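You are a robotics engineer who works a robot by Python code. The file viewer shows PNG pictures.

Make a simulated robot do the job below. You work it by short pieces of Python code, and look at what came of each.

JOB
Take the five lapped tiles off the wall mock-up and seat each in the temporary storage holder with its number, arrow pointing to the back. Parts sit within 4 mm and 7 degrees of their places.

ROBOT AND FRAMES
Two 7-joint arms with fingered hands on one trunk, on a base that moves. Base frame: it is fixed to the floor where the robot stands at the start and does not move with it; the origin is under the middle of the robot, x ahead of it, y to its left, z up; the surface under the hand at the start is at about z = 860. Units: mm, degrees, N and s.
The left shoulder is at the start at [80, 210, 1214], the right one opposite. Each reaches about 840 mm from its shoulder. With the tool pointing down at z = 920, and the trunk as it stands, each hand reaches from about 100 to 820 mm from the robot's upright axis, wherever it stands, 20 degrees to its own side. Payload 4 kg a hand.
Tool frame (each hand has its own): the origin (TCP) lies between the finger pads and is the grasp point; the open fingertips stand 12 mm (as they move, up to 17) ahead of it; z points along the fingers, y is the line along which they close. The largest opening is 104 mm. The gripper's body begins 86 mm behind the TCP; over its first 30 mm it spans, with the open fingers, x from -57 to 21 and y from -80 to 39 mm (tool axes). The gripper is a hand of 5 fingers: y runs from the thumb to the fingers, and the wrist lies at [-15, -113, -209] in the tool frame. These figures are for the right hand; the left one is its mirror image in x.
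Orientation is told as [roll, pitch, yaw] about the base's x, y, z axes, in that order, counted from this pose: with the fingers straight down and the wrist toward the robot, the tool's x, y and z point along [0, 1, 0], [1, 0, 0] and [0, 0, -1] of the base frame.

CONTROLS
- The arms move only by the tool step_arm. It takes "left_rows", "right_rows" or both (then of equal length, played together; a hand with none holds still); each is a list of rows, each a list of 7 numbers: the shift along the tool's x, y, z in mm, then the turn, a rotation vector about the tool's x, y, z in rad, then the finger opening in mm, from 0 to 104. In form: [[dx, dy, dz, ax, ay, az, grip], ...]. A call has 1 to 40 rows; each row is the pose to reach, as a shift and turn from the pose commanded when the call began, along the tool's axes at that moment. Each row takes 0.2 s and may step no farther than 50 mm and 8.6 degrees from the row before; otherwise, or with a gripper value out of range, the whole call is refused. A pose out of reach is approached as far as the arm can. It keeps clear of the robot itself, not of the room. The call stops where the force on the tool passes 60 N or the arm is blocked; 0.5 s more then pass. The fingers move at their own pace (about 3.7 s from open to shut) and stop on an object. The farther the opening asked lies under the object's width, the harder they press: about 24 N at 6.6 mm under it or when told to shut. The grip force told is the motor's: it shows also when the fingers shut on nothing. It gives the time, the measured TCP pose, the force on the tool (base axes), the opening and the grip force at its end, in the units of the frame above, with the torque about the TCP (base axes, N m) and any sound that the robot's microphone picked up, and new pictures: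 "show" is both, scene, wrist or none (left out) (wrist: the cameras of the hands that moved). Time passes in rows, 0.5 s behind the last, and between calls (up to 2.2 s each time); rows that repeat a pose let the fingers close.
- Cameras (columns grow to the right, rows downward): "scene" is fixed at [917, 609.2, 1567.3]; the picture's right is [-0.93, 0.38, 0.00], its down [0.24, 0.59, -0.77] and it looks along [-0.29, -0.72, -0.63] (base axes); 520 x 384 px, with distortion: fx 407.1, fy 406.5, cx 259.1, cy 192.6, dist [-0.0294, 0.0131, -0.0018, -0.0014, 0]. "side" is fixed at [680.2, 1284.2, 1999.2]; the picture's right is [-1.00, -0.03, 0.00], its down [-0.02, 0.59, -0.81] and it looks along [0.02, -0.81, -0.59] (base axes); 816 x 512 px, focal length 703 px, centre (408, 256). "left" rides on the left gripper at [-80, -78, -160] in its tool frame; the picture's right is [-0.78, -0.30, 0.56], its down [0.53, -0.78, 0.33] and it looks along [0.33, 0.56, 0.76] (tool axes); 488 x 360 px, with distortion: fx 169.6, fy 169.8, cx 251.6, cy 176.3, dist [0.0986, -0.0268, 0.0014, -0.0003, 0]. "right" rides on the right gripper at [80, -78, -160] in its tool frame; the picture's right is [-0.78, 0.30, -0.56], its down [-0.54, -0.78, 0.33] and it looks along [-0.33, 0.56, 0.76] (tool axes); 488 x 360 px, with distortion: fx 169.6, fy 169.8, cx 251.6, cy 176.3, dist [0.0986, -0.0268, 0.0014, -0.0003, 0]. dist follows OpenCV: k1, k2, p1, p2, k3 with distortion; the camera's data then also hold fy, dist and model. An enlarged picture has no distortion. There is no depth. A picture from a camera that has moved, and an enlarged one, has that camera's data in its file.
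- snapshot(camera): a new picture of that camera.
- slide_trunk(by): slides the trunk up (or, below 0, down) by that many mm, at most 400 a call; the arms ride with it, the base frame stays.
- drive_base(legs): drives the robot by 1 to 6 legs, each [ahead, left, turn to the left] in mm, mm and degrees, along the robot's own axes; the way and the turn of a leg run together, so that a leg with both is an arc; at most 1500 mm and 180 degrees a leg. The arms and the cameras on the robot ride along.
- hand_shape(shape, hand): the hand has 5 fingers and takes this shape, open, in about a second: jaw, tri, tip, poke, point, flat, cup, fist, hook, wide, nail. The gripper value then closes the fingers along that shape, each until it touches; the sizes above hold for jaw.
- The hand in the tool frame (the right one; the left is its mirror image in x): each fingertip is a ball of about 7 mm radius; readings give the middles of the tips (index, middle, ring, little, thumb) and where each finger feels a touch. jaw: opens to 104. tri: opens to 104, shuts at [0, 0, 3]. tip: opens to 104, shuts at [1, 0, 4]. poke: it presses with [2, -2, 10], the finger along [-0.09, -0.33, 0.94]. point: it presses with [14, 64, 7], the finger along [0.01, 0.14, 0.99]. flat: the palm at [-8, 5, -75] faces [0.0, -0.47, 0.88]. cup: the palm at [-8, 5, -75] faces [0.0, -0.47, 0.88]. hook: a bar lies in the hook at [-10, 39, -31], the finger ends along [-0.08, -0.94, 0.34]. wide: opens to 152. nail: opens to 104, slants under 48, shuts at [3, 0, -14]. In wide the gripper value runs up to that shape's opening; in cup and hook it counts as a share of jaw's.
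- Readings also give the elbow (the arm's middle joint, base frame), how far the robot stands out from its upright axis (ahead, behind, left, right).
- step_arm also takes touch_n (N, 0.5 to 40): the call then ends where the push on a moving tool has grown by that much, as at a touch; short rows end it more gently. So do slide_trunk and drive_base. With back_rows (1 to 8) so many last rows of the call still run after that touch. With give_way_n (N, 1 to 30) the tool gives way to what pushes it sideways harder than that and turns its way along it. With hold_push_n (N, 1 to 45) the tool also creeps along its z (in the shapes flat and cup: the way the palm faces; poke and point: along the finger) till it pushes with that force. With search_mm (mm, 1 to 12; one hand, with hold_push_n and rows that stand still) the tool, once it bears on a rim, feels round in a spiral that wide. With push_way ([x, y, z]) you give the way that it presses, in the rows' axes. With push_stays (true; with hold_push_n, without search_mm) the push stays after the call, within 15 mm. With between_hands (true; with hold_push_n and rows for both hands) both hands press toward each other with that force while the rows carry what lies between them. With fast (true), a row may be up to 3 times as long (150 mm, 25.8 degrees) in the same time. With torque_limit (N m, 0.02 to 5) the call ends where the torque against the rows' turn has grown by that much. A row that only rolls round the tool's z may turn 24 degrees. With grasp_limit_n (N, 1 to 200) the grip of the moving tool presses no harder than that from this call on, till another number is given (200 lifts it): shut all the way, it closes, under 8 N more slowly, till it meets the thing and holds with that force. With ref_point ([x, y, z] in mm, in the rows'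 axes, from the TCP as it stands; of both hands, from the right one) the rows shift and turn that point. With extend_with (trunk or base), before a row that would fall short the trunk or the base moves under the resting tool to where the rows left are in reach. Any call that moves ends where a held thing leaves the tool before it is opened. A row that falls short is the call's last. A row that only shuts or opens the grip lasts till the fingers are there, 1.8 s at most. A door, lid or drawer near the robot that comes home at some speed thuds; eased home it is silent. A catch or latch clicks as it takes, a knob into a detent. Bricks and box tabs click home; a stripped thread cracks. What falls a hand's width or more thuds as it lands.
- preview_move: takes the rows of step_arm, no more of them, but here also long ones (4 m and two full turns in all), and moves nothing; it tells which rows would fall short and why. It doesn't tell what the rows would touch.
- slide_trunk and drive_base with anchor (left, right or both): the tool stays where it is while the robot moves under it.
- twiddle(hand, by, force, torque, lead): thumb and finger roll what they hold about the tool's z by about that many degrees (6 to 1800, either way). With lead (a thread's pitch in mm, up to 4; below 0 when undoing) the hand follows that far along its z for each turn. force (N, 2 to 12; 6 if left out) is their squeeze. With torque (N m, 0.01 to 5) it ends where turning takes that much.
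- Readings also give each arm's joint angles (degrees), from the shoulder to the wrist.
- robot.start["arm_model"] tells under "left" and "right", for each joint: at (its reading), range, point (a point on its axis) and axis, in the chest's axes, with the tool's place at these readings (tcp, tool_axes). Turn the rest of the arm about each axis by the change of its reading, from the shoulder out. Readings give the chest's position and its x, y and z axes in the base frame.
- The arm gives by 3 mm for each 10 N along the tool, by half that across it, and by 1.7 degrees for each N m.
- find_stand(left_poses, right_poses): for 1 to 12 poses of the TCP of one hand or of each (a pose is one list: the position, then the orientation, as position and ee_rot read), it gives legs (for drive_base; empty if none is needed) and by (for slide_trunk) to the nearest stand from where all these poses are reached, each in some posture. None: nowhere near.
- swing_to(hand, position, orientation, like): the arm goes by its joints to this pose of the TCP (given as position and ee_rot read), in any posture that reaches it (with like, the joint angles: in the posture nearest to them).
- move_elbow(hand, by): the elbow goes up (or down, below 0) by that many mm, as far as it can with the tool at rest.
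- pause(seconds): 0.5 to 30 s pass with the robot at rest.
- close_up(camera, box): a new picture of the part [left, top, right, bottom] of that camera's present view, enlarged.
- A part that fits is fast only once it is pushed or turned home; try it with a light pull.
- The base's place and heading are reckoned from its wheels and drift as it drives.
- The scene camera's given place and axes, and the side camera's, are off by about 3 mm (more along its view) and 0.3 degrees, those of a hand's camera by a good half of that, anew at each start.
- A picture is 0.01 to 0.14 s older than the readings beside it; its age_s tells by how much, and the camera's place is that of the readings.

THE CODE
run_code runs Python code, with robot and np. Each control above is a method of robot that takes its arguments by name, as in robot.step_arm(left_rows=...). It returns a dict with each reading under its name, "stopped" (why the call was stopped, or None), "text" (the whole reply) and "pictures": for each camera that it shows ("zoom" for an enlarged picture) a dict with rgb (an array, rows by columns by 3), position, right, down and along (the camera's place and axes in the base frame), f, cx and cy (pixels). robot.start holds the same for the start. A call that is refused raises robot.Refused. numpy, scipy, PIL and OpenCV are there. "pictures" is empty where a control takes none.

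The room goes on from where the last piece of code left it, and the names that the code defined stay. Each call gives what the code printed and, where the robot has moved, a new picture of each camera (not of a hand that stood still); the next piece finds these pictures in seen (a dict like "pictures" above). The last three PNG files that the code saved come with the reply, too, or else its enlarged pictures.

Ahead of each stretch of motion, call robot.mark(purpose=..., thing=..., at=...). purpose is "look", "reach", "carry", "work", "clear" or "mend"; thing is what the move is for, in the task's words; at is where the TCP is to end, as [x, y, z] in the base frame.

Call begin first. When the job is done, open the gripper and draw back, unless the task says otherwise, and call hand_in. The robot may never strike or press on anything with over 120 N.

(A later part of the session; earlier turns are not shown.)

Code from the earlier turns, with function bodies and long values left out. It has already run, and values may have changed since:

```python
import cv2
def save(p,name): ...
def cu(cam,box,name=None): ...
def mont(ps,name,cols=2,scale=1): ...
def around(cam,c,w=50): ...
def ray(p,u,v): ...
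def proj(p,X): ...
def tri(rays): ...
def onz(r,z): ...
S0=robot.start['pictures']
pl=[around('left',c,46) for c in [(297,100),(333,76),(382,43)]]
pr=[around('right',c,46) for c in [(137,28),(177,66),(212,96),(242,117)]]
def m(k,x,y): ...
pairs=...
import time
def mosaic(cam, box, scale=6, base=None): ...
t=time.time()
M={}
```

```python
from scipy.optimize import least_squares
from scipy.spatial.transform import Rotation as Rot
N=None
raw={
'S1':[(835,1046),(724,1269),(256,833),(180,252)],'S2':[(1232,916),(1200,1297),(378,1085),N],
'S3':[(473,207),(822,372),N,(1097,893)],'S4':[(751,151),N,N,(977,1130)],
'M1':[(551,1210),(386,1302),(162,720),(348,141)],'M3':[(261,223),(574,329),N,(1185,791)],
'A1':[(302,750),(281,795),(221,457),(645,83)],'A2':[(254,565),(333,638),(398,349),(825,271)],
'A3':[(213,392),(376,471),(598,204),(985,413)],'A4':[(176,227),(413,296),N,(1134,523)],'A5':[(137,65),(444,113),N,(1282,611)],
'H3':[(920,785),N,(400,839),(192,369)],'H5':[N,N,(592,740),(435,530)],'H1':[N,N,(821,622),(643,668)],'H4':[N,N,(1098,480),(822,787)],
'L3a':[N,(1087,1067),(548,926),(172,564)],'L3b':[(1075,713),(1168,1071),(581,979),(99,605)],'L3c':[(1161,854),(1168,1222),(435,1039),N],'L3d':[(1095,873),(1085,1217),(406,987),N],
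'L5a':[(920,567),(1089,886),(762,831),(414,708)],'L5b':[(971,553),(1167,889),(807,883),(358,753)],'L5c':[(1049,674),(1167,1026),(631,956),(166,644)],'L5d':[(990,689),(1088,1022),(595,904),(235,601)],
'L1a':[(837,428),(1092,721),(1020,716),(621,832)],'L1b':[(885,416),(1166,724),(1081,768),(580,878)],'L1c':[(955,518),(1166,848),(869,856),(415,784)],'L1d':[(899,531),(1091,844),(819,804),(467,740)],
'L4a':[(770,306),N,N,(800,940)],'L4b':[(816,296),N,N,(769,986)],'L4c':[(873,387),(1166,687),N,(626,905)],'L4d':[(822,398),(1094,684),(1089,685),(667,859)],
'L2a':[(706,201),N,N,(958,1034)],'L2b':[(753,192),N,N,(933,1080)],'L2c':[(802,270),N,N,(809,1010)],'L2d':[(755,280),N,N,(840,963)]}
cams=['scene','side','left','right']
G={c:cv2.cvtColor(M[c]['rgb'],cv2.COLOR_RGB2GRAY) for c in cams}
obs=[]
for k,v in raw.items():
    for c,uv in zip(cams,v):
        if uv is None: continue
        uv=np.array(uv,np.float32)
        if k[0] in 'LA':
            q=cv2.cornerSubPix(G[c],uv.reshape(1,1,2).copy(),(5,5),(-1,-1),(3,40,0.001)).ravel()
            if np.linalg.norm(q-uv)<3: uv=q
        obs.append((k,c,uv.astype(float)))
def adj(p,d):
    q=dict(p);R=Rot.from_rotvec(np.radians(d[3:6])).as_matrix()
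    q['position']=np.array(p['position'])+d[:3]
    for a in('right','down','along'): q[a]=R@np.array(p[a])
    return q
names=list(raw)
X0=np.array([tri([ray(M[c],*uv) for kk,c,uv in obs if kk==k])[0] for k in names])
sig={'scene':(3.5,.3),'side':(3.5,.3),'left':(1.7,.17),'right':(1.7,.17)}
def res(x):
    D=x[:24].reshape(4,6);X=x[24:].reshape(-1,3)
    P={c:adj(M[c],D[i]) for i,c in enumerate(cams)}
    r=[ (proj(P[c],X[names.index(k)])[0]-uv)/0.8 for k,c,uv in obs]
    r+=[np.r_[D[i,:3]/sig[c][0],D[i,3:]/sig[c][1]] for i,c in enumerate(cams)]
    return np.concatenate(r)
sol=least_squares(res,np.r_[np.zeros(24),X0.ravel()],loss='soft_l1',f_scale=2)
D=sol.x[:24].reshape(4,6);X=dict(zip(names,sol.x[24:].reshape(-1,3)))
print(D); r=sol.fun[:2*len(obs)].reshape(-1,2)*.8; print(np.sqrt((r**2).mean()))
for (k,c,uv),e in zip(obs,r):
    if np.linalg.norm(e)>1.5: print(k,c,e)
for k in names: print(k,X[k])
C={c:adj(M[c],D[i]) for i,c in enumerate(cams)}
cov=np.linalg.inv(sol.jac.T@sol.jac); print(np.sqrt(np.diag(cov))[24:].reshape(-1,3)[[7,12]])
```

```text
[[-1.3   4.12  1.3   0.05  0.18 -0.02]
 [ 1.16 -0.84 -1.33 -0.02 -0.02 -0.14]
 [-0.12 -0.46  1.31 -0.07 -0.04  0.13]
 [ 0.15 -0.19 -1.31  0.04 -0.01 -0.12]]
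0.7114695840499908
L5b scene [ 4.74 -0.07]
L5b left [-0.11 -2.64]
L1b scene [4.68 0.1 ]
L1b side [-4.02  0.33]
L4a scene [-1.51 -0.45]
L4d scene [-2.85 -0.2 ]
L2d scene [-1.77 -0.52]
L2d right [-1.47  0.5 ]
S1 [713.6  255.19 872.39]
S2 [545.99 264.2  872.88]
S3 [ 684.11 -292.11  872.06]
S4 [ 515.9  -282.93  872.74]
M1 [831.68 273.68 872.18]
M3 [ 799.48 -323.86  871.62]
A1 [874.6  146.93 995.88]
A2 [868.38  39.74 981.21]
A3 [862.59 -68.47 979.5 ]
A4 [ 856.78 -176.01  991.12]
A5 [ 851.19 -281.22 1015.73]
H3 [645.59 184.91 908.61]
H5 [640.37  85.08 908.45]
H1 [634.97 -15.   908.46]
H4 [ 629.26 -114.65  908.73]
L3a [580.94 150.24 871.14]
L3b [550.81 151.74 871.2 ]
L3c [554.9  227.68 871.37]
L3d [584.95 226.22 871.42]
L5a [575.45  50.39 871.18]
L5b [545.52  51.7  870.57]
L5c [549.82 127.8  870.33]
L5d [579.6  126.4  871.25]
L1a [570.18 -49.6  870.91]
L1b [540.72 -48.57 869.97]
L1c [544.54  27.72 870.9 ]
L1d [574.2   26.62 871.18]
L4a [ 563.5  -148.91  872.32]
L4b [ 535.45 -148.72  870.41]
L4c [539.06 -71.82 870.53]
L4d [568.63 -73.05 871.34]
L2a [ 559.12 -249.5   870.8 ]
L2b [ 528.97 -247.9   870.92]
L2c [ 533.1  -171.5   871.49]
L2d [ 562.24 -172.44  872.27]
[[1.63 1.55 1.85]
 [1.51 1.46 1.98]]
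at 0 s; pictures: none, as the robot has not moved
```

```python
yaw=np.radians(-3.09)
U=np.array([np.cos(yaw),np.sin(yaw),0]);V=np.array([-np.sin(yaw),np.cos(yaw),0]);Z=np.array([0,0,1.])
O=np.array([634.95,-15.0,0])
def loc(P): return np.array([(P-O)@U,(P-O)@V,P[2]])
def wor(u,v,z): return O+u*U+v*V+z*Z
for k in ['S1','S2','S3','S4','M1','M3','A1','A2','A3','A4','A5','H3','H5','H1','H4']: print(k,loc(X[k]))
def rect(p,o,ex,ey,xr,yr,s=6,grid=10):
    xs=np.arange(xr[0],xr[1],1/s);ys=np.arange(yr[1],yr[0],-1/s)
    XX,YY=np.meshgrid(xs,ys)
    P=o+XX.reshape(-1,1)*ex+YY.reshape(-1,1)*ey
    uv=proj(p,P).reshape(len(ys),len(xs),2).astype(np.float32)
    im=cv2.remap(p['rgb'],uv[...,0],uv[...,1],cv2.INTER_CUBIC)
    if grid:
        ov=im.copy()
        for x in np.arange(np.ceil(xr[0]/grid)*grid,xr[1],grid):
            c=int(round((x-xr[0])*s));cv2.line(ov,(c,0),(c,im.shape[0]),(0,255,255) if x else (255,0,0),1)
        for y in np.arange(np.ceil(yr[0]/grid)*grid,yr[1],grid):
            c=int(round((yr[1]-y)*s));cv2.line(ov,(0,c),(im.shape[1],c),(0,255,255) if y else (255,0,0),1)
        im=cv2.addWeighted(im,.65,ov,.35,0)
        for x in np.arange(np.ceil(xr[0]/grid)*grid,xr[1],grid):
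            cv2.putText(im,'%g'%x,(int((x-xr[0])*s)+2,10),0,.35,(255,255,0),1)
        for y in np.arange(np.ceil(yr[0]/grid)*grid,yr[1],grid):
            cv2.putText(im,'%g'%y,(0,int((yr[1]-y)*s)-2),0,.35,(255,255,0),1)
    return im
print(tri([ray(C['scene'],756,644),ray(C['side'],819,880),ray(C['left'],503,690)]))
ims=[rect(C[c],wor(0,100,922),-V,U,(-35,35),(-55,55),6) for c in cams]
mont(ims,'a.png',cols=4)
uw=loc(X['A3'])[0]
ims=[rect(C[c],wor(uw-27.5,0,0),-V,Z,(-310,310),(915,1040),2.8,20) for c in ['left','right']]
mont(ims,'b.png',cols=1)
```

```text
S1 [ 63.97 274.03 872.39]
S2 [-103.88  274.    872.88]
S3 [  64.03 -274.05  872.06]
S4 [-104.44 -273.96  872.74]
M1 [180.88 298.86 872.18]
M3 [ 180.94 -299.54  871.62]
A1 [230.57 174.61 995.88]
A2 [230.14  67.24 981.21]
A3 [230.19 -41.12 979.5 ]
A4 [ 230.19 -148.82  991.12]
A5 [ 230.28 -254.18 1015.73]
H3 [ -0.15 200.19 908.61]
H5 [  0.02 100.23 908.45]
H1 [  0.02  -0.   908.46]
H4 [ -0.31 -99.81 908.73]
(array([681.94, 103.29, 920.8 ]), [0.83, 0.88, 1.23])
at 0 s; pictures: a.png, b.png
```

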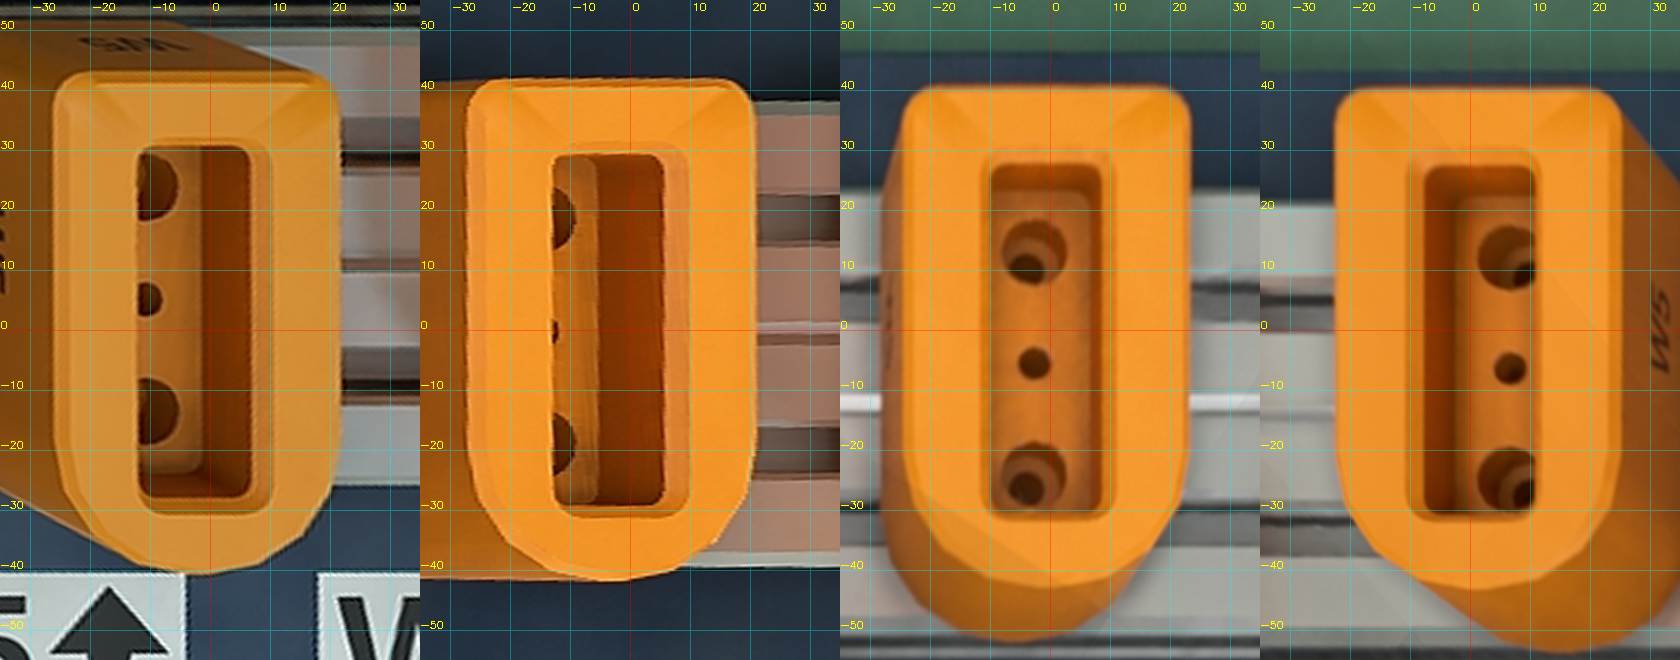

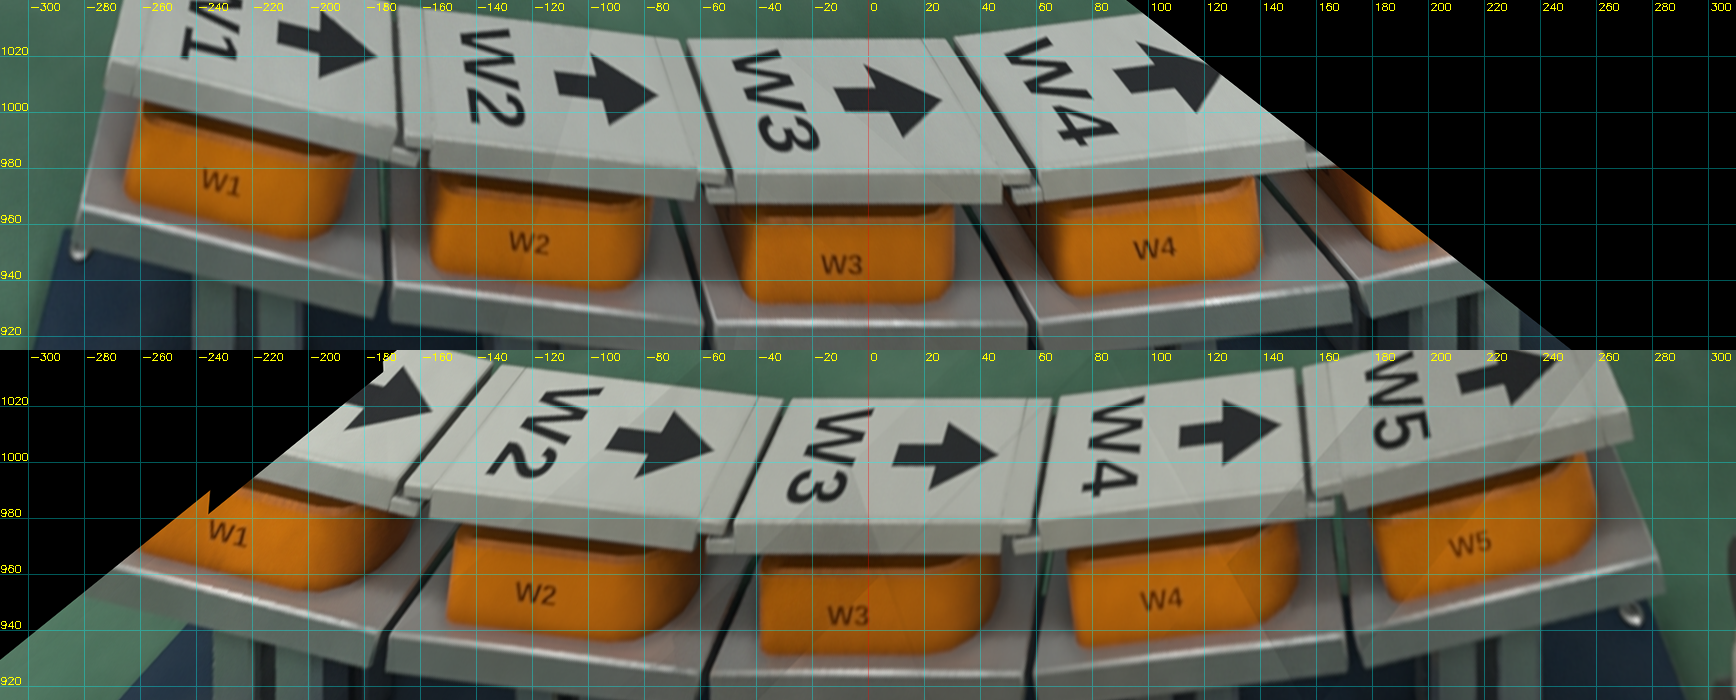

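```python
R0=np.array([[0,1,0],[1,0,0],[0,0,-1.]]).T
def Rof(e): return Rot.from_euler('xyz',e,degrees=True).as_matrix()@R0
def eof(R): return Rot.from_matrix(R@R0.T).as_euler('xyz',degrees=True)
YAW=-3.09
tilt={1:14,2:7,3:0,4:-7,5:-14}
tileP={k:wor(230.2,886.3*np.sin(np.radians(t))-0.05,979.5+886.3*(1-np.cos(np.radians(t)))) for k,t in tilt.items()}
tileE={k:[t,0,YAW] for k,t in tilt.items()}
holdV={3:200,5:100,1:0,4:-100,2:-200}
holdP={k:wor(0,v+0.15,942) for k,v in holdV.items()}
holdE=[0,0,YAW+90]
poses=[[*map(float,tileP[k]),*tileE[k]] for k in tilt]+[[*map(float,holdP[k]),*holdE] for k in tilt]
print(np.array(poses))
r=robot.find_stand(right_poses=poses);print(r['text'])
# table edge, base front, back panel
print('table edge',onz(ray(C['side'],1284,135),860),onz(ray(C['right'],400,960),860),onz(ray(C['left'],900,1018),860))
s=S0['side'];sc=S0['scene']
print('panel foot',onz(ray(s,282,205),860),onz(ray(s,168,478),860))
print('base light',tri([ray(s,665,437),ray(sc,406,267)]))
a=cu('right',[205,130,325,290],'a.png')
b=cu('scene',[245,5,345,85],'b.png')
c=cu('side',[480,380,760,512],'c.png')
```

```text
[[ 876.37  186.64 1005.83   14.      0.     -3.09]
 [ 870.63   80.4   986.11    7.      0.     -3.09]
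 [ 864.81  -27.46  979.5     0.      0.     -3.09]
 [ 858.99 -135.31  986.11   -7.      0.     -3.09]
 [ 853.25 -241.56 1005.83  -14.      0.     -3.09]
 [ 634.96  -14.85  942.      0.      0.     86.91]
 [ 624.18 -214.56  942.      0.      0.     86.91]
 [ 645.74  184.86  942.      0.      0.     86.91]
 [ 629.57 -114.7   942.      0.      0.     86.91]
 [ 640.35   85.    942.      0.      0.     86.91]]
legs: [[300.0, 75.0, 0.0]]
by: 0.0
table edge [ 454.04 -519.71  860.  ] [477.99 -14.21 860.  ] [483.61  60.03 860.  ]
panel foot [1119.17 -544.04  860.  ] [1165.71  452.46  860.  ]
base light (array([ -93.04, -209.3 ,  225.52]), [0.37, 0.37])
at 0 s; pictures: scene, side, a.png, b.png, c.png
```

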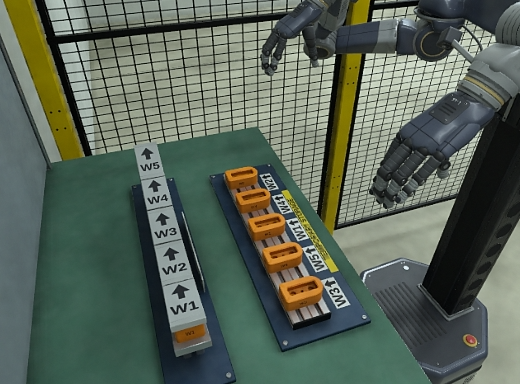

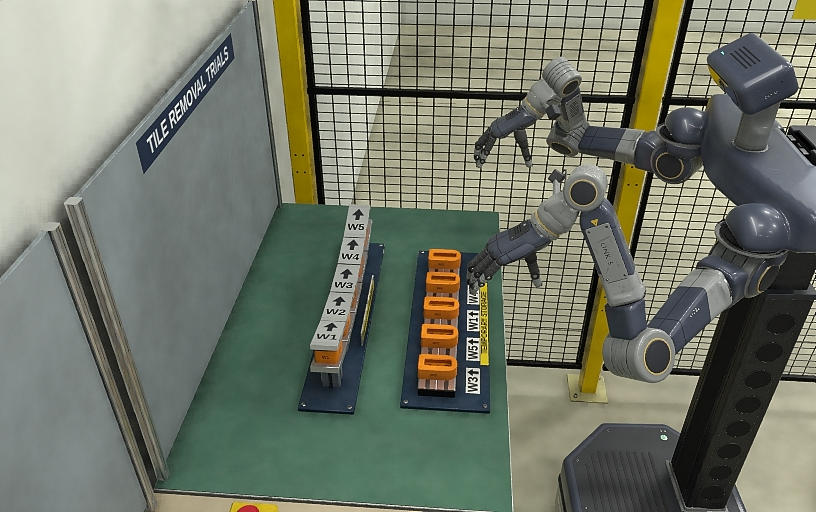

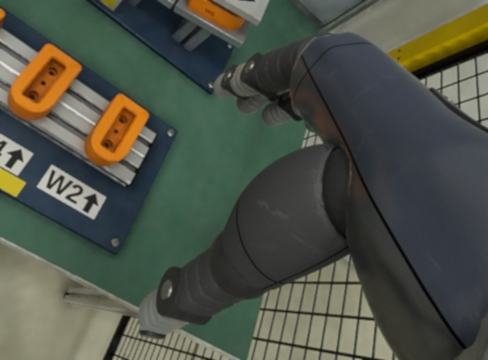

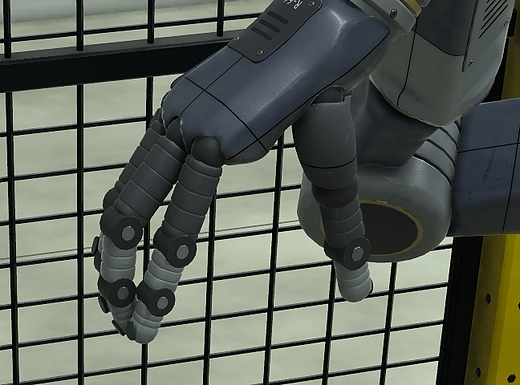

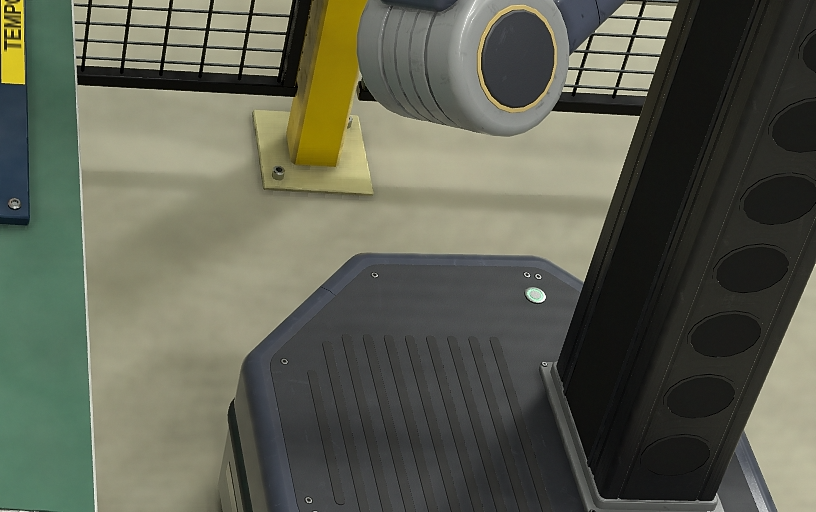

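```python
def relrow(P0,Rc,P,R,g):
    return [*map(float,Rc.T@(P-P0)),*map(float,Rot.from_matrix(Rc.T@R).as_rotvec()),float(g)]
st=robot.start
P0=np.array(st['right_position']);Rc=Rof(st['right_ee_rot'])
def seq(order,off):
    rows=[]
    for k in order:
        Rt=Rof(tileE[k]);n=-Rt[:,2];Rh=Rof(holdE)
        for P,R in [(tileP[k]+n*45,Rt),(tileP[k],Rt),(tileP[k]+n*60,Rt),(holdP[k]+Z*60,Rh),(holdP[k],Rh),(holdP[k]+Z*50,Rh)]:
            rows.append(relrow(P0,Rc,P-np.array(off),R,80))
    return rows
for off in [(190,150,0),(190,200,0),(190,200,100),(190,100,0)]:
    for order in ([5,2,3],[1,4]):
        try:
            r=robot.preview_move(right_rows=seq(order,off));print(off,order,r['text'][:600])
        except robot.Refused as e: print(off,order,'ref',e)
AM=st['arm_model']['right']
def fk(q):
    R=np.eye(3);t=np.zeros(3);pts=[]
    for i in range(7):
        a=np.array(AM['axis'][i]);p=np.array(AM['point'][i])
        pts.append(R@p+t)
        Ri=Rot.from_rotvec(a/np.linalg.norm(a)*np.radians(q[i]-AM['at'][i])).as_matrix()
        t=t+R@(p-Ri@p);R=R@Ri
    return R@np.array(AM['tcp'])+t,R@np.array(AM['tool_axes']).T,pts
rg=np.array(AM['range'])
def ik(P,R,q0=None):
    mid=rg.mean(1);half=(rg[:,1]-rg[:,0])/2
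    def f(q):
        p,r,_=fk(q);return np.r_[p-P,300*Rot.from_matrix(r@R.T).as_rotvec(),2*((q-mid)/half)**4]
    s=least_squares(f,np.clip(AM['at'] if q0 is None else q0,rg[:,0]+1,rg[:,1]-1),bounds=(rg[:,0],rg[:,1]))
    return s.x,np.linalg.norm(s.fun[:6])
for off in [(190,150,0),(190,200,0),(190,200,100)]:
    print(off)
    for p in poses:
        q,e=ik(np.array(p[:3])-off-np.array(st['chest position']),Rof(p[3:]));print(q.round(0),round(e,1),fk(q)[2][3].round(0))
```

```text
(190, 150, 0) [5, 2, 3] every row is in reach
right fingertips at the last pose, as now bent (base frame): [[451.0, 93.0, 989.0], [468.0, 93.0, 988.0], [485.0, 92.0, 992.0], [500.0, 89.0, 1011.0], [451.0, -24.0, 990.0]]
(190, 150, 0) [1, 4] every row is in reach
right fingertips at the last pose, as now bent (base frame): [[435.0, -207.0, 989.0], [452.0, -207.0, 988.0], [469.0, -207.0, 992.0], [484.0, -210.0, 1011.0], [435.0, -324.0, 990.0]]
(190, 200, 0) [5, 2, 3] every row is in reach
right fingertips at the last pose, as now bent (base frame): [[451.0, 43.0, 989.0], [468.0, 43.0, 988.0], [485.0, 42.0, 992.0], [500.0, 39.0, 1011.0], [451.0, -74.0, 990.0]]
(190, 200, 0) [1, 4] every row is in reach
right fingertips at the last pose, as now bent (base frame): [[435.0, -257.0, 989.0], [452.0, -257.0, 988.0], [469.0, -257.0, 992.0], [484.0, -260.0, 1011.0], [435.0, -374.0, 990.0]]
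(190, 200, 100) [5, 2, 3] every row is in reach
right fingertips at the last pose, as now bent (base frame): [[451.0, 43.0, 889.0], [468.0, 43.0, 888.0], [485.0, 42.0, 892.0], [500.0, 39.0, 911.0], [451.0, -74.0, 890.0]]
(190, 200, 100) [1, 4] every row is in reach
right fingertips at the last pose, as now bent (base frame): [[435.0, -257.0, 889.0], [452.0, -257.0, 888.0], [469.0, -258.0, 892.0], [484.0, -260.0, 911.0], [435.0, -374.0, 890.0]]
(190, 100, 0) [5, 2, 3] every row is in reach
right fingertips at the last pose, as now bent (base frame): [[451.0, 143.0, 989.0], [468.0, 143.0, 988.0], [485.0, 142.0, 992.0], [499.0, 139.0, 1011.0], [451.0, 26.0, 990.0]]
(190, 100, 0) [1, 4] every row is in reach
right fingertips at the last pose, as now bent (base frame): [[435.0, -157.0, 989.0], [452.0, -157.0, 988.0], [469.0, -157.0, 992.0], [484.0, -160.0, 1011.0], [435.0, -274.0, 990.0]]
(190, 150, 0)
[  2.  77. -65.  51.  44. -67.  54.] 0.0 [ 367. -238.  -73.]
[ 17.  77. -72.  61.  48. -68.  49.] 0.0 [ 350. -311.  -75.]
[ 29.  77. -75.  66.  49. -69.  39.] 0.0 [ 322. -367.  -74.]
[ 39.  77. -74.  66.  49. -69.  27.] 0.0 [ 291. -408.  -71.]
[ 46.  78. -70.  62.  48. -69.  13.] 0.0 [ 267. -433.  -67.]
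[ 57.  71. -85.  93. 101. -74. -56.] 0.0 [ 212. -459. -100.]
[ 74.  79. -88.  74. 116. -87. -89.] 0.0 [ 140. -498.  -59.]
[ 24.  68. -79.  86.  85. -66. -31.] 0.0 [ 321. -341. -116.]
[ 68.  74. -86.  86. 109. -80. -72.] 0.0 [ 164. -486.  -82.]
[ 42.  69. -83.  93.  93. -70. -42.] 0.0 [ 270. -411. -111.]
(190, 200, 0)
[ 10.  77. -67.  57.  48. -66.  51.] 0.0 [ 359. -281.  -75.]
[ 24.  76. -72.  64.  50. -67.  44.] 0.0 [ 334. -343.  -78.]
[ 35.  76. -73.  66.  51. -67.  33.] 0.0 [ 304. -390.  -79.]
[ 43.  76. -71.  63.  51. -67.  19.] 0.0 [ 276. -421.  -77.]
[ 48.  77. -66.  57.  49. -67.   4.] 0.0 [ 259. -437.  -74.]
[ 63.  72. -85.  90. 105. -77. -64.] 0.0 [ 188. -474.  -91.]
[ 74.  81. -89.  64. 118. -91. -97.] 0.0 [ 141. -500.  -48.]
[ 33.  68. -81.  90.  89. -68. -37.] 0.0 [ 298. -378. -114.]
[ 71.  76. -87.  80. 113. -84. -80.] 0.0 [ 151. -493.  -71.]
[ 50.  70. -84.  93.  97. -72. -49.] 0.0 [ 242. -437. -106.]
(190, 200, 100)
[  8.  63. -61.  53.  36. -58.  48.] 0.0 [ 336. -264. -142.]
[ 21.  61. -65.  59.  36. -60.  40.] 0.0 [ 312. -319. -152.]
[ 32.  60. -66.  61.  36. -60.  28.] 0.0 [ 285. -361. -155.]
[ 40.  61. -65.  59.  37. -60.  15.] 0.0 [ 263. -391. -152.]
[ 45.  63. -59.  53.  36. -59.   0.] 0.0 [ 251. -409. -143.]
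[ 63.  59. -89.  82.  94. -74. -73.] 0.0 [ 174. -448. -156.]
[  71.   69.  -90.   56.  109.  -87. -105.] 0.0 [ 148. -481. -108.]
[ 33.  52. -81.  82.  77. -65. -47.] 0.0 [ 262. -354. -188.]
[ 70.  64. -90.  73. 102. -79. -89.] 0.0 [ 149. -471. -131.]
[ 51.  54. -86.  86.  85. -69. -59.] 0.0 [ 215. -410. -177.]
at 0 s; pictures: scene, side
```

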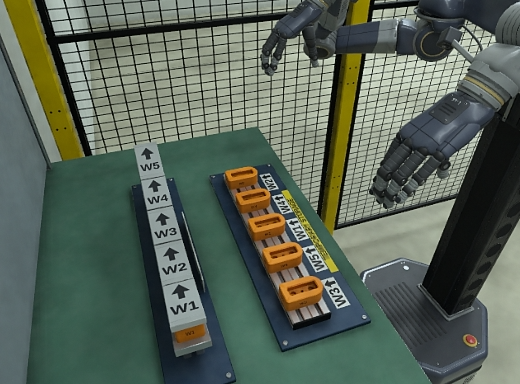

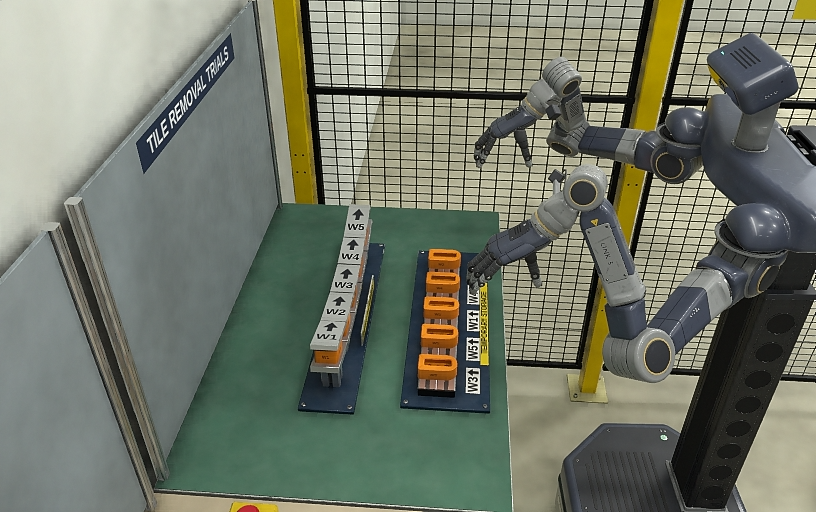

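```python
ims=[rect(S0[c],np.array([0,0,0.]),np.array([0,-1.,0]),np.array([1.,0,0]),(-1000,700),(-400,800),.45,100) for c in ['left','right']]
ims+=[rect(S0[c],np.array([0,0,225.]),np.array([0,-1.,0]),np.array([1.,0,0]),(-1000,700),(-400,800),.45,100) for c in ['left','scene']]
mont(ims,'a.png')
cu('left',[120,220,320,360],'b.png');
```

```text
at 0 s; pictures: a.png, b.png
```

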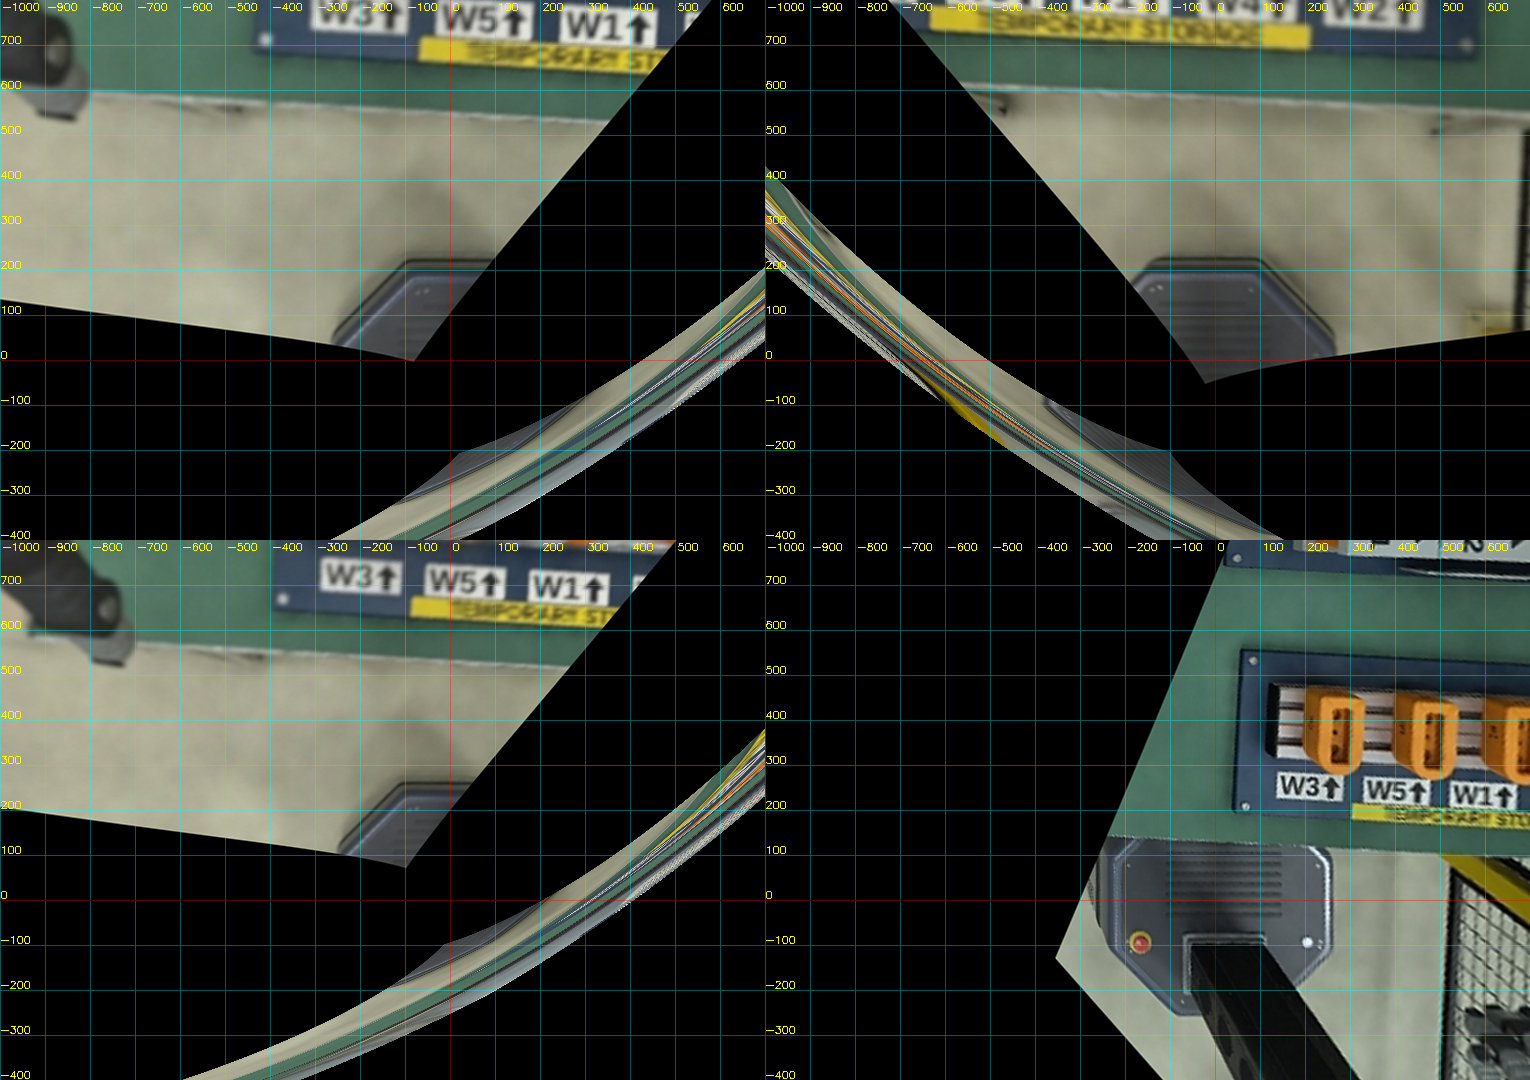

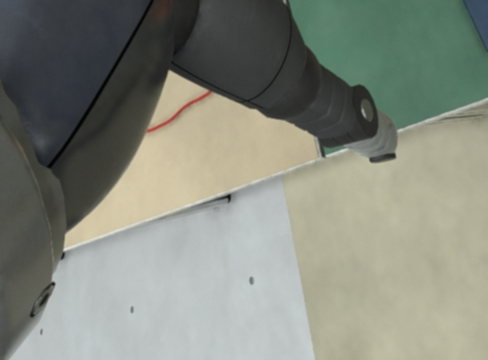

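```python
robot.mark(purpose='reach',thing='tile W5',at=[float(x) for x in tileP[5]])
r=robot.drive_base(legs=[[185,170,0]]);print(r['text']);last=r
```

```text
time_s: 2.4
left_position: [710.9, 433.4, 1203.3]
left_ee_rot: [-0.1, 0.1, -0.1]
left_wrist_force: [-0.6, 0.0, -0.2]
left_torque: [0.02, 0.0, 0.02]
left_opening: 103.7
left_gripper_force: 0.0
left_shape: jaw
left_fingertips: [[-5.8, 58.0, 2.5], [10.8, 58.8, 4.0], [27.7, 59.4, 0.3], [43.2, 57.6, -18.9], [0.4, -59.5, 1.8]]
left_joint angles: [37.5, 82.8, -31.8, 90.3, 50.6, -115.6, 23.3]
left_elbow: [490.2, 568.8, 1161.5]
right_position: [674.3, -40.6, 1192.8]
right_ee_rot: [0.1, 0.1, -0.1]
right_wrist_force: [0.2, 0.6, 0.1]
right_torque: [0.01, 0.01, -0.02]
right_opening: 103.8
right_gripper_force: 0.1
right_shape: jaw
right_fingertips: [[6.1, 58.0, 2.5], [-10.6, 58.7, 4.0], [-28.2, 59.0, 0.9], [-43.2, 57.0, -18.5], [0.4, -59.1, 2.3]]
right_joint angles: [39.1, 85.6, -40.1, 100.9, 59.8, -115.5, 39.6]
right_elbow: [486.7, -241.2, 1176.0]
trunk travel left (down, up): [-589.0, 251.0]
robot x, y, heading: [179.3, 167.9, -0.1]
stands out: [606.0, 270.0, 473.0, 485.0]
chest position: [185.1, 168.2, 1214.8]
chest axes: [[1.0, 0.0007, -0.003], [-0.0007, 1.0, -0.0002], [0.003, 0.0002, 1.0]]
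at 2 s; pictures: scene, right, left, side
```

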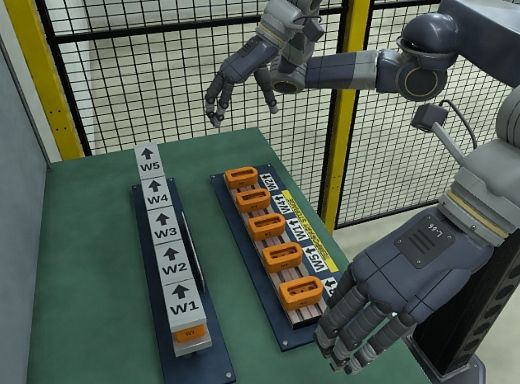

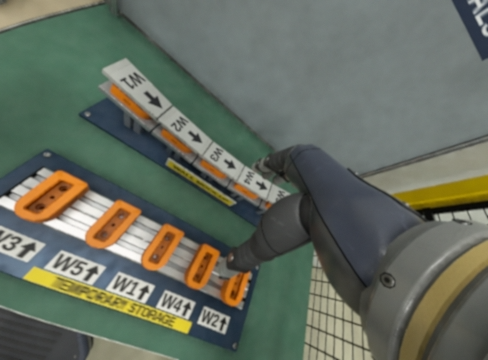

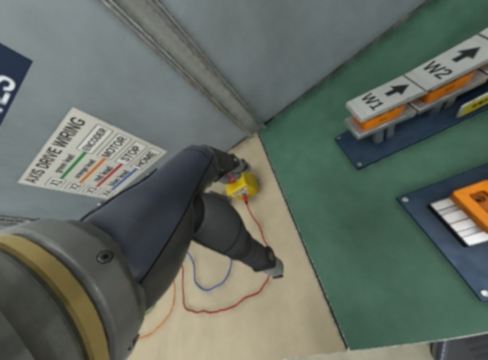

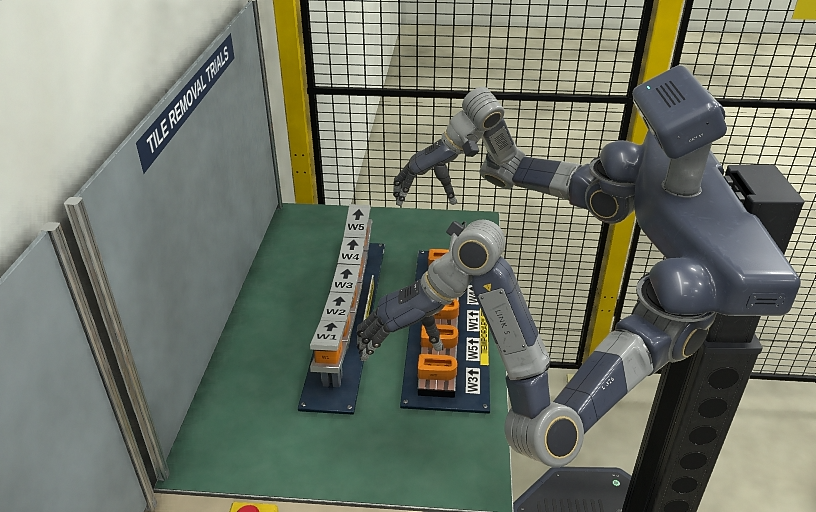

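```python
def gray(im): return cv2.cvtColor(im,cv2.COLOR_RGB2GRAY).astype(np.float32)
SS=4
def mkpatch(name,c,ex,ey,hx,hy,ref):
    return dict(name=name,c=c,ex=ex,ey=ey,hx=hx,hy=hy,t=gray(rect(ref,c,ex,ey,(-hx,hx),(-hy,hy),SS,0)))
def tframe(k):
    Rt=Rof(tileE[k]); return tileP[k],-Rt[:,0],Rt[:,1],-Rt[:,2]   # centre, arrow dir, left of the arrow, normal
PATCH={}
for k,v in holdV.items():
    ref=C['left'] if k in(3,5) else C['right']
    for j,dv in enumerate((22,-16)):
        PATCH['L%d%d'%(k,j)]=mkpatch('L%d%d'%(k,j),wor(-78,v+dv,871.1),-V,U,20,17,ref)
for k in tilt:
    c,a,b,n=tframe(k)
    PATCH['T%da'%k]=mkpatch('T%da'%k,c+23*a,a,b,21,19,C['scene'])
    PATCH['T%db'%k]=mkpatch('T%db'%k,c-22*a,a,b,17,24,C['scene'])
def match(p,pa,m=8):
    big=rect(p,pa['c'],pa['ex'],pa['ey'],(-pa['hx']-m,pa['hx']+m),(-pa['hy']-m,pa['hy']+m),SS,0)
    if (pa['c']-p['position'])@p['along']<10: return None,0,None
    s=cv2.matchTemplate(gray(big),pa['t'],cv2.TM_CCOEFF_NORMED)
    _,mx,_,(x,y)=cv2.minMaxLoc(s)
    if not(0<x<s.shape[1]-1 and 0<y<s.shape[0]-1): return None,0,None
    fx=x+.5*(s[y,x-1]-s[y,x+1])/(s[y,x-1]-2*mx+s[y,x+1]-1e-9);fy=y+.5*(s[y-1,x]-s[y+1,x])/(s[y-1,x]-2*mx+s[y+1,x]-1e-9)
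    d=np.array([fx/SS-m,-(fy/SS-m)])
    return proj(p,pa['c']+d[0]*pa['ex']+d[1]*pa['ey'])[0],mx,d
def register(p,keys=None,thr=.85,verbose=True,prior=(10,1.5)):
    d=np.zeros(6)
    for it in range(3):
        q=adj(p,d);ob=[]
        for k in keys or PATCH:
            uv,s,sh=match(q,PATCH[k],12 if it==0 else 5)
            if uv is not None and s>thr: ob.append((k,PATCH[k]['c'],uv,s,sh))
        if it==0 and verbose: print([(o[0],o[4].round(1).tolist()) for o in ob])
        f=lambda d:np.r_[np.concatenate([proj(adj(p,d),o[1])[0]-o[2] for o in ob]),d[:3]/prior[0],d[3:]/prior[1]]
        s=least_squares(f,d,loss='soft_l1');d=s.x
    if verbose: print('n',len(ob),'d',d,'rms',np.sqrt((s.fun[:-6]**2).mean()).round(2))
    return d,ob
M1=mosaic('right',[0,40,290,350],4,seen['right'])
d0,ob0=register(M['right']);d1,ob1=register(M1)
ML1=mosaic('left',[330,20,488,310],4,seen['left'])
dl,obl=register(ML1)
save(M1,'a.png');save(ML1,'b.png')
```

```text
[('L50', [-0.8999999761581421, -0.6000000238418579]), ('L51', [-0.800000011920929, -0.6000000238418579]), ('L10', [-0.5, -0.20000000298023224]), ('L11', [-0.4000000059604645, -0.10000000149011612]), ('L40', [-0.30000001192092896, 0.0]), ('L41', [-0.20000000298023224, 0.10000000149011612]), ('L20', [-0.0, 0.30000001192092896]), ('L21', [0.10000000149011612, 0.30000001192092896]), ('T2a', [-1.2000000476837158, 0.20000000298023224]), ('T2b', [-1.2999999523162842, 0.10000000149011612]), ('T3a', [-0.8999999761581421, 0.6000000238418579]), ('T3b', [-1.100000023841858, 0.5]), ('T4a', [-0.5, 1.2000000476837158]), ('T4b', [-0.699999988079071, 1.100000023841858]), ('T5a', [0.10000000149011612, 1.600000023841858]), ('T5b', [-0.10000000149011612, 1.5])]
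n 16 d [-0.5   0.24 -1.92 -0.   -0.11 -0.12] rms 0.24
[('L31', [2.5, -4.400000095367432]), ('L50', [2.5999999046325684, -4.400000095367432]), ('L51', [2.799999952316284, -4.400000095367432]), ('L10', [3.0, -4.099999904632568]), ('L11', [3.0999999046325684, -4.099999904632568]), ('L40', [3.0999999046325684, -4.0]), ('L41', [3.0999999046325684, -4.0]), ('L20', [3.0999999046325684, -3.9000000953674316]), ('L21', [3.0999999046325684, -3.9000000953674316]), ('T1a', [2.5, -3.4000000953674316]), ('T1b', [2.200000047683716, -3.4000000953674316]), ('T2a', [2.9000000953674316, -3.700000047683716]), ('T2b', [2.799999952316284, -3.700000047683716]), ('T3a', [3.200000047683716, -4.0]), ('T3b', [3.0999999046325684, -4.0]), ('T4a', [3.299999952316284, -4.300000190734863]), ('T4b', [3.200000047683716, -4.400000095367432])]
n 17 d [ 4.39  4.04 -0.65 -0.16 -0.   -0.06] rms 0.27
[('T1a', [4.199999809265137, -2.299999952316284]), ('T1b', [4.0, -2.200000047683716]), ('T2a', [3.9000000953674316, -2.799999952316284]), ('T2b', [3.799999952316284, -2.700000047683716])]
n 4 d [ 0.96  2.59  0.7   0.13 -0.18  0.12] rms 0.06
at 2 s; pictures: a.png, b.png
```

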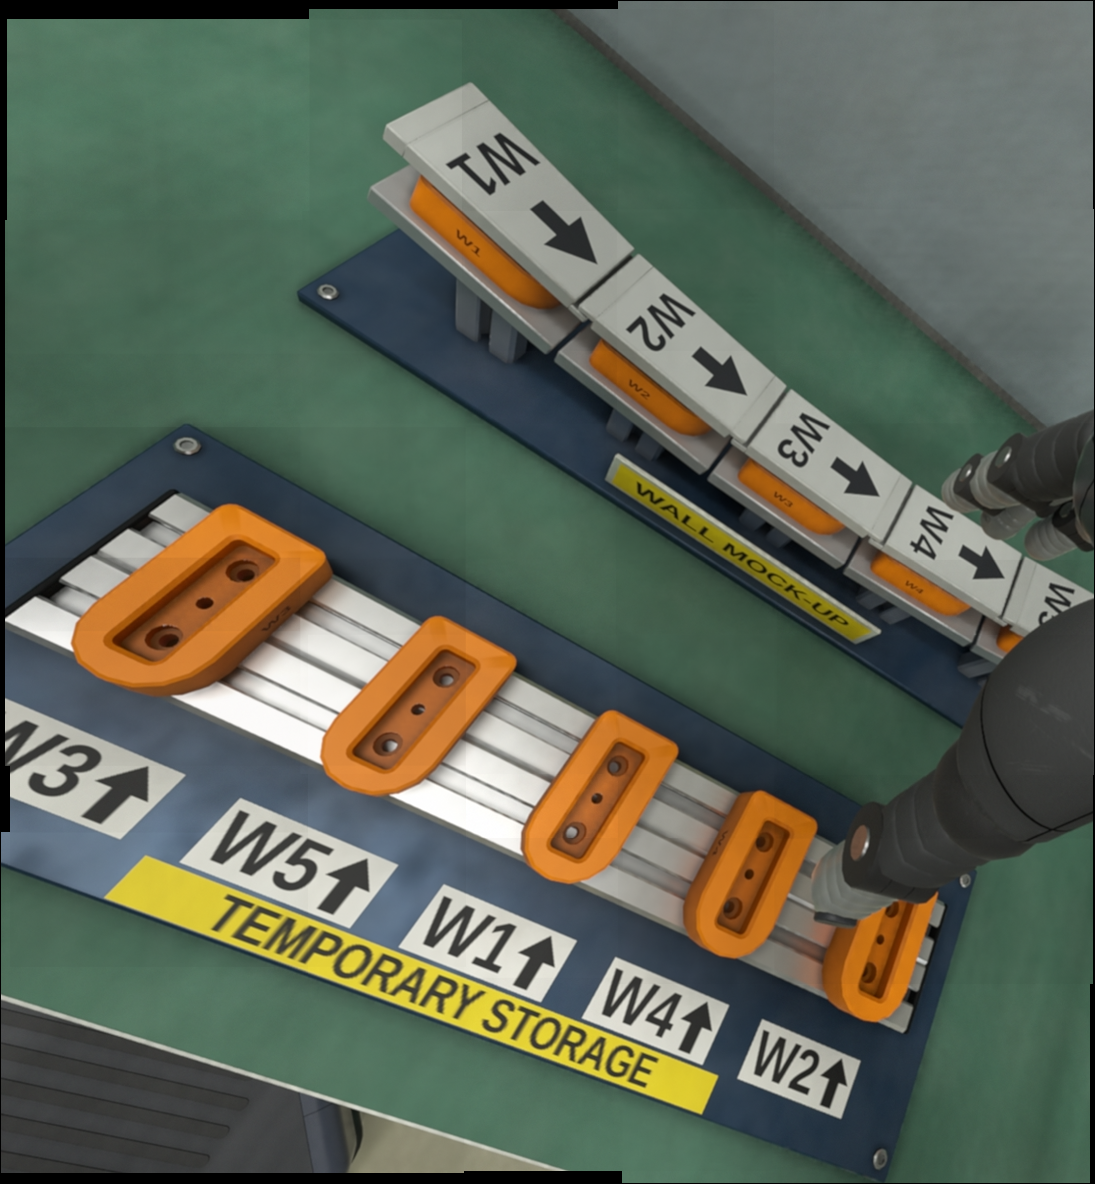

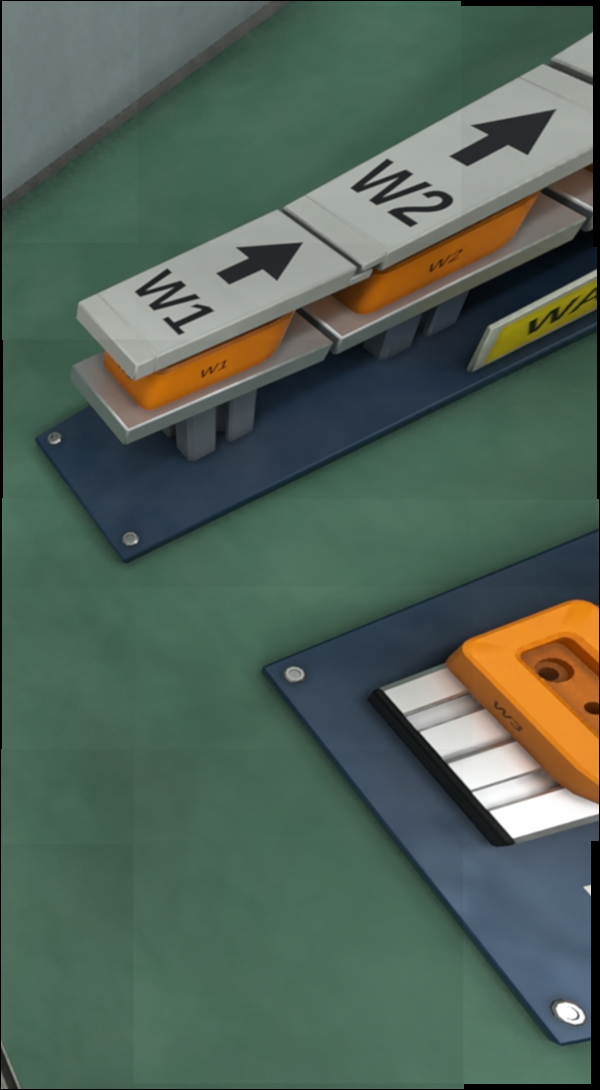

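```python
OFF=np.array([-4.2,-3.5,-0.3])
def cur(r=None):
    r=r or last
    return np.array(r['right_position'],float),Rof(r['right_ee_rot'])
def sm(x): x=np.clip(x,0,1);return x*x*(3-2*x)
def slerp(Ra,Rb,s): return Ra@Rot.from_rotvec(Rot.from_matrix(Ra.T@Rb).as_rotvec()*s).as_matrix()
def bez(pts,s):
    pts=[np.array(p,float) for p in pts]
    while len(pts)>1: pts=[a*(1-s)+b*s for a,b in zip(pts,pts[1:])]
    return pts[0]
def timed(samples,acc=11,wmax=7.8):
    # samples: (P,R,grip,vmax mm/row); gives poses, one per row, with eased speed
    P=np.array([s[0] for s in samples]);vm=np.array([s[3] for s in samples],float)
    ang=np.array([np.degrees(Rot.from_matrix(a[1].T@b[1]).magnitude()) for a,b in zip(samples,samples[1:])])
    ds=np.maximum(np.maximum(np.linalg.norm(np.diff(P,axis=0),axis=1),ang*45/wmax),1e-6)
    v=vm.copy();v[0]=v[-1]=0
    for i in range(1,len(v)): v[i]=min(v[i],np.sqrt(v[i-1]**2+2*acc*ds[i-1]))
    for i in range(len(v)-2,-1,-1): v[i]=min(v[i],np.sqrt(v[i+1]**2+2*acc*ds[i]))
    t=np.r_[0,np.cumsum(2*ds/(v[1:]+v[:-1]))];n=int(np.ceil(t[-1]))
    out=[]
    for tt in np.linspace(0,t[-1],n+1)[1:]:
        x=np.interp(tt,t,np.arange(len(t)));i=min(int(x),len(t)-2);f=x-i
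        a,b=samples[i],samples[i+1]
        out.append((a[0]*(1-f)+b[0]*f,slerp(a[1],b[1],f),a[2]*(1-f)+b[2]*f))
    return out
def brief(r):
    print('t',r['time_s'],'stopped',r['stopped'])
    for l in r['text'].split('\n'):
        if not l.startswith(('left_','chest axes','stands','trunk','time_s','right_elbow')): print('  ',l)
def play(poses,show='none',**kw):
    global last
    P,R=cur()
    rows=[relrow(P,R,p,r,g) for p,r,g in poses]
    last=robot.step_arm(right_rows=rows,show=show,**kw);print(len(rows),'rows');brief(last);return last
def fl(x): return [float(v) for v in x]
k=5
c,a,b,n=tframe(k);Rt=Rof(tileE[k])
Pg=c+OFF+n*2
P,R=cur();Pe=Pg+n*35
smp=[(bez([P,P+(Pe-P)*.35+Z*25,Pe+n*60,Pe],s),slerp(R,Rt,sm(s/.85)),104+(76-104)*sm(s/.6),45) for s in np.linspace(0,1,100)]
robot.mark(purpose='reach',thing='tile W5',at=fl(Pg))
play(timed(smp));print(Pe)
```

```text
12 rows
t 5.3 stopped None
   right_position: [849.7, -235.8, 1040.7]
   right_ee_rot: [-14.0, 0.1, -2.8]
   right_wrist_force: [0.0, 0.5, 0.6]
   right_torque: [0.04, -0.02, 0.01]
   right_opening: 77.8
   right_gripper_force: 0.1
   right_shape: jaw
   right_fingertips: [[5.9, 44.7, 4.0], [-10.5, 45.3, 3.6], [-27.9, 46.1, 0.1], [-41.6, 46.1, -13.4], [-0.4, -46.8, 3.0]]
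   right_joint angles: [45.5, 81.6, -66.6, 60.5, 50.3, -71.8, 9.2]
   right joints allow a turn about the tool's z of: [100.0, -60.0]
   robot x, y, heading: [179.2, 167.9, -0.1]
   chest position: [184.7, 168.5, 1214.1]
[ 849.54 -236.12 1041.43]
at 5 s; pictures: scene, right, side
```

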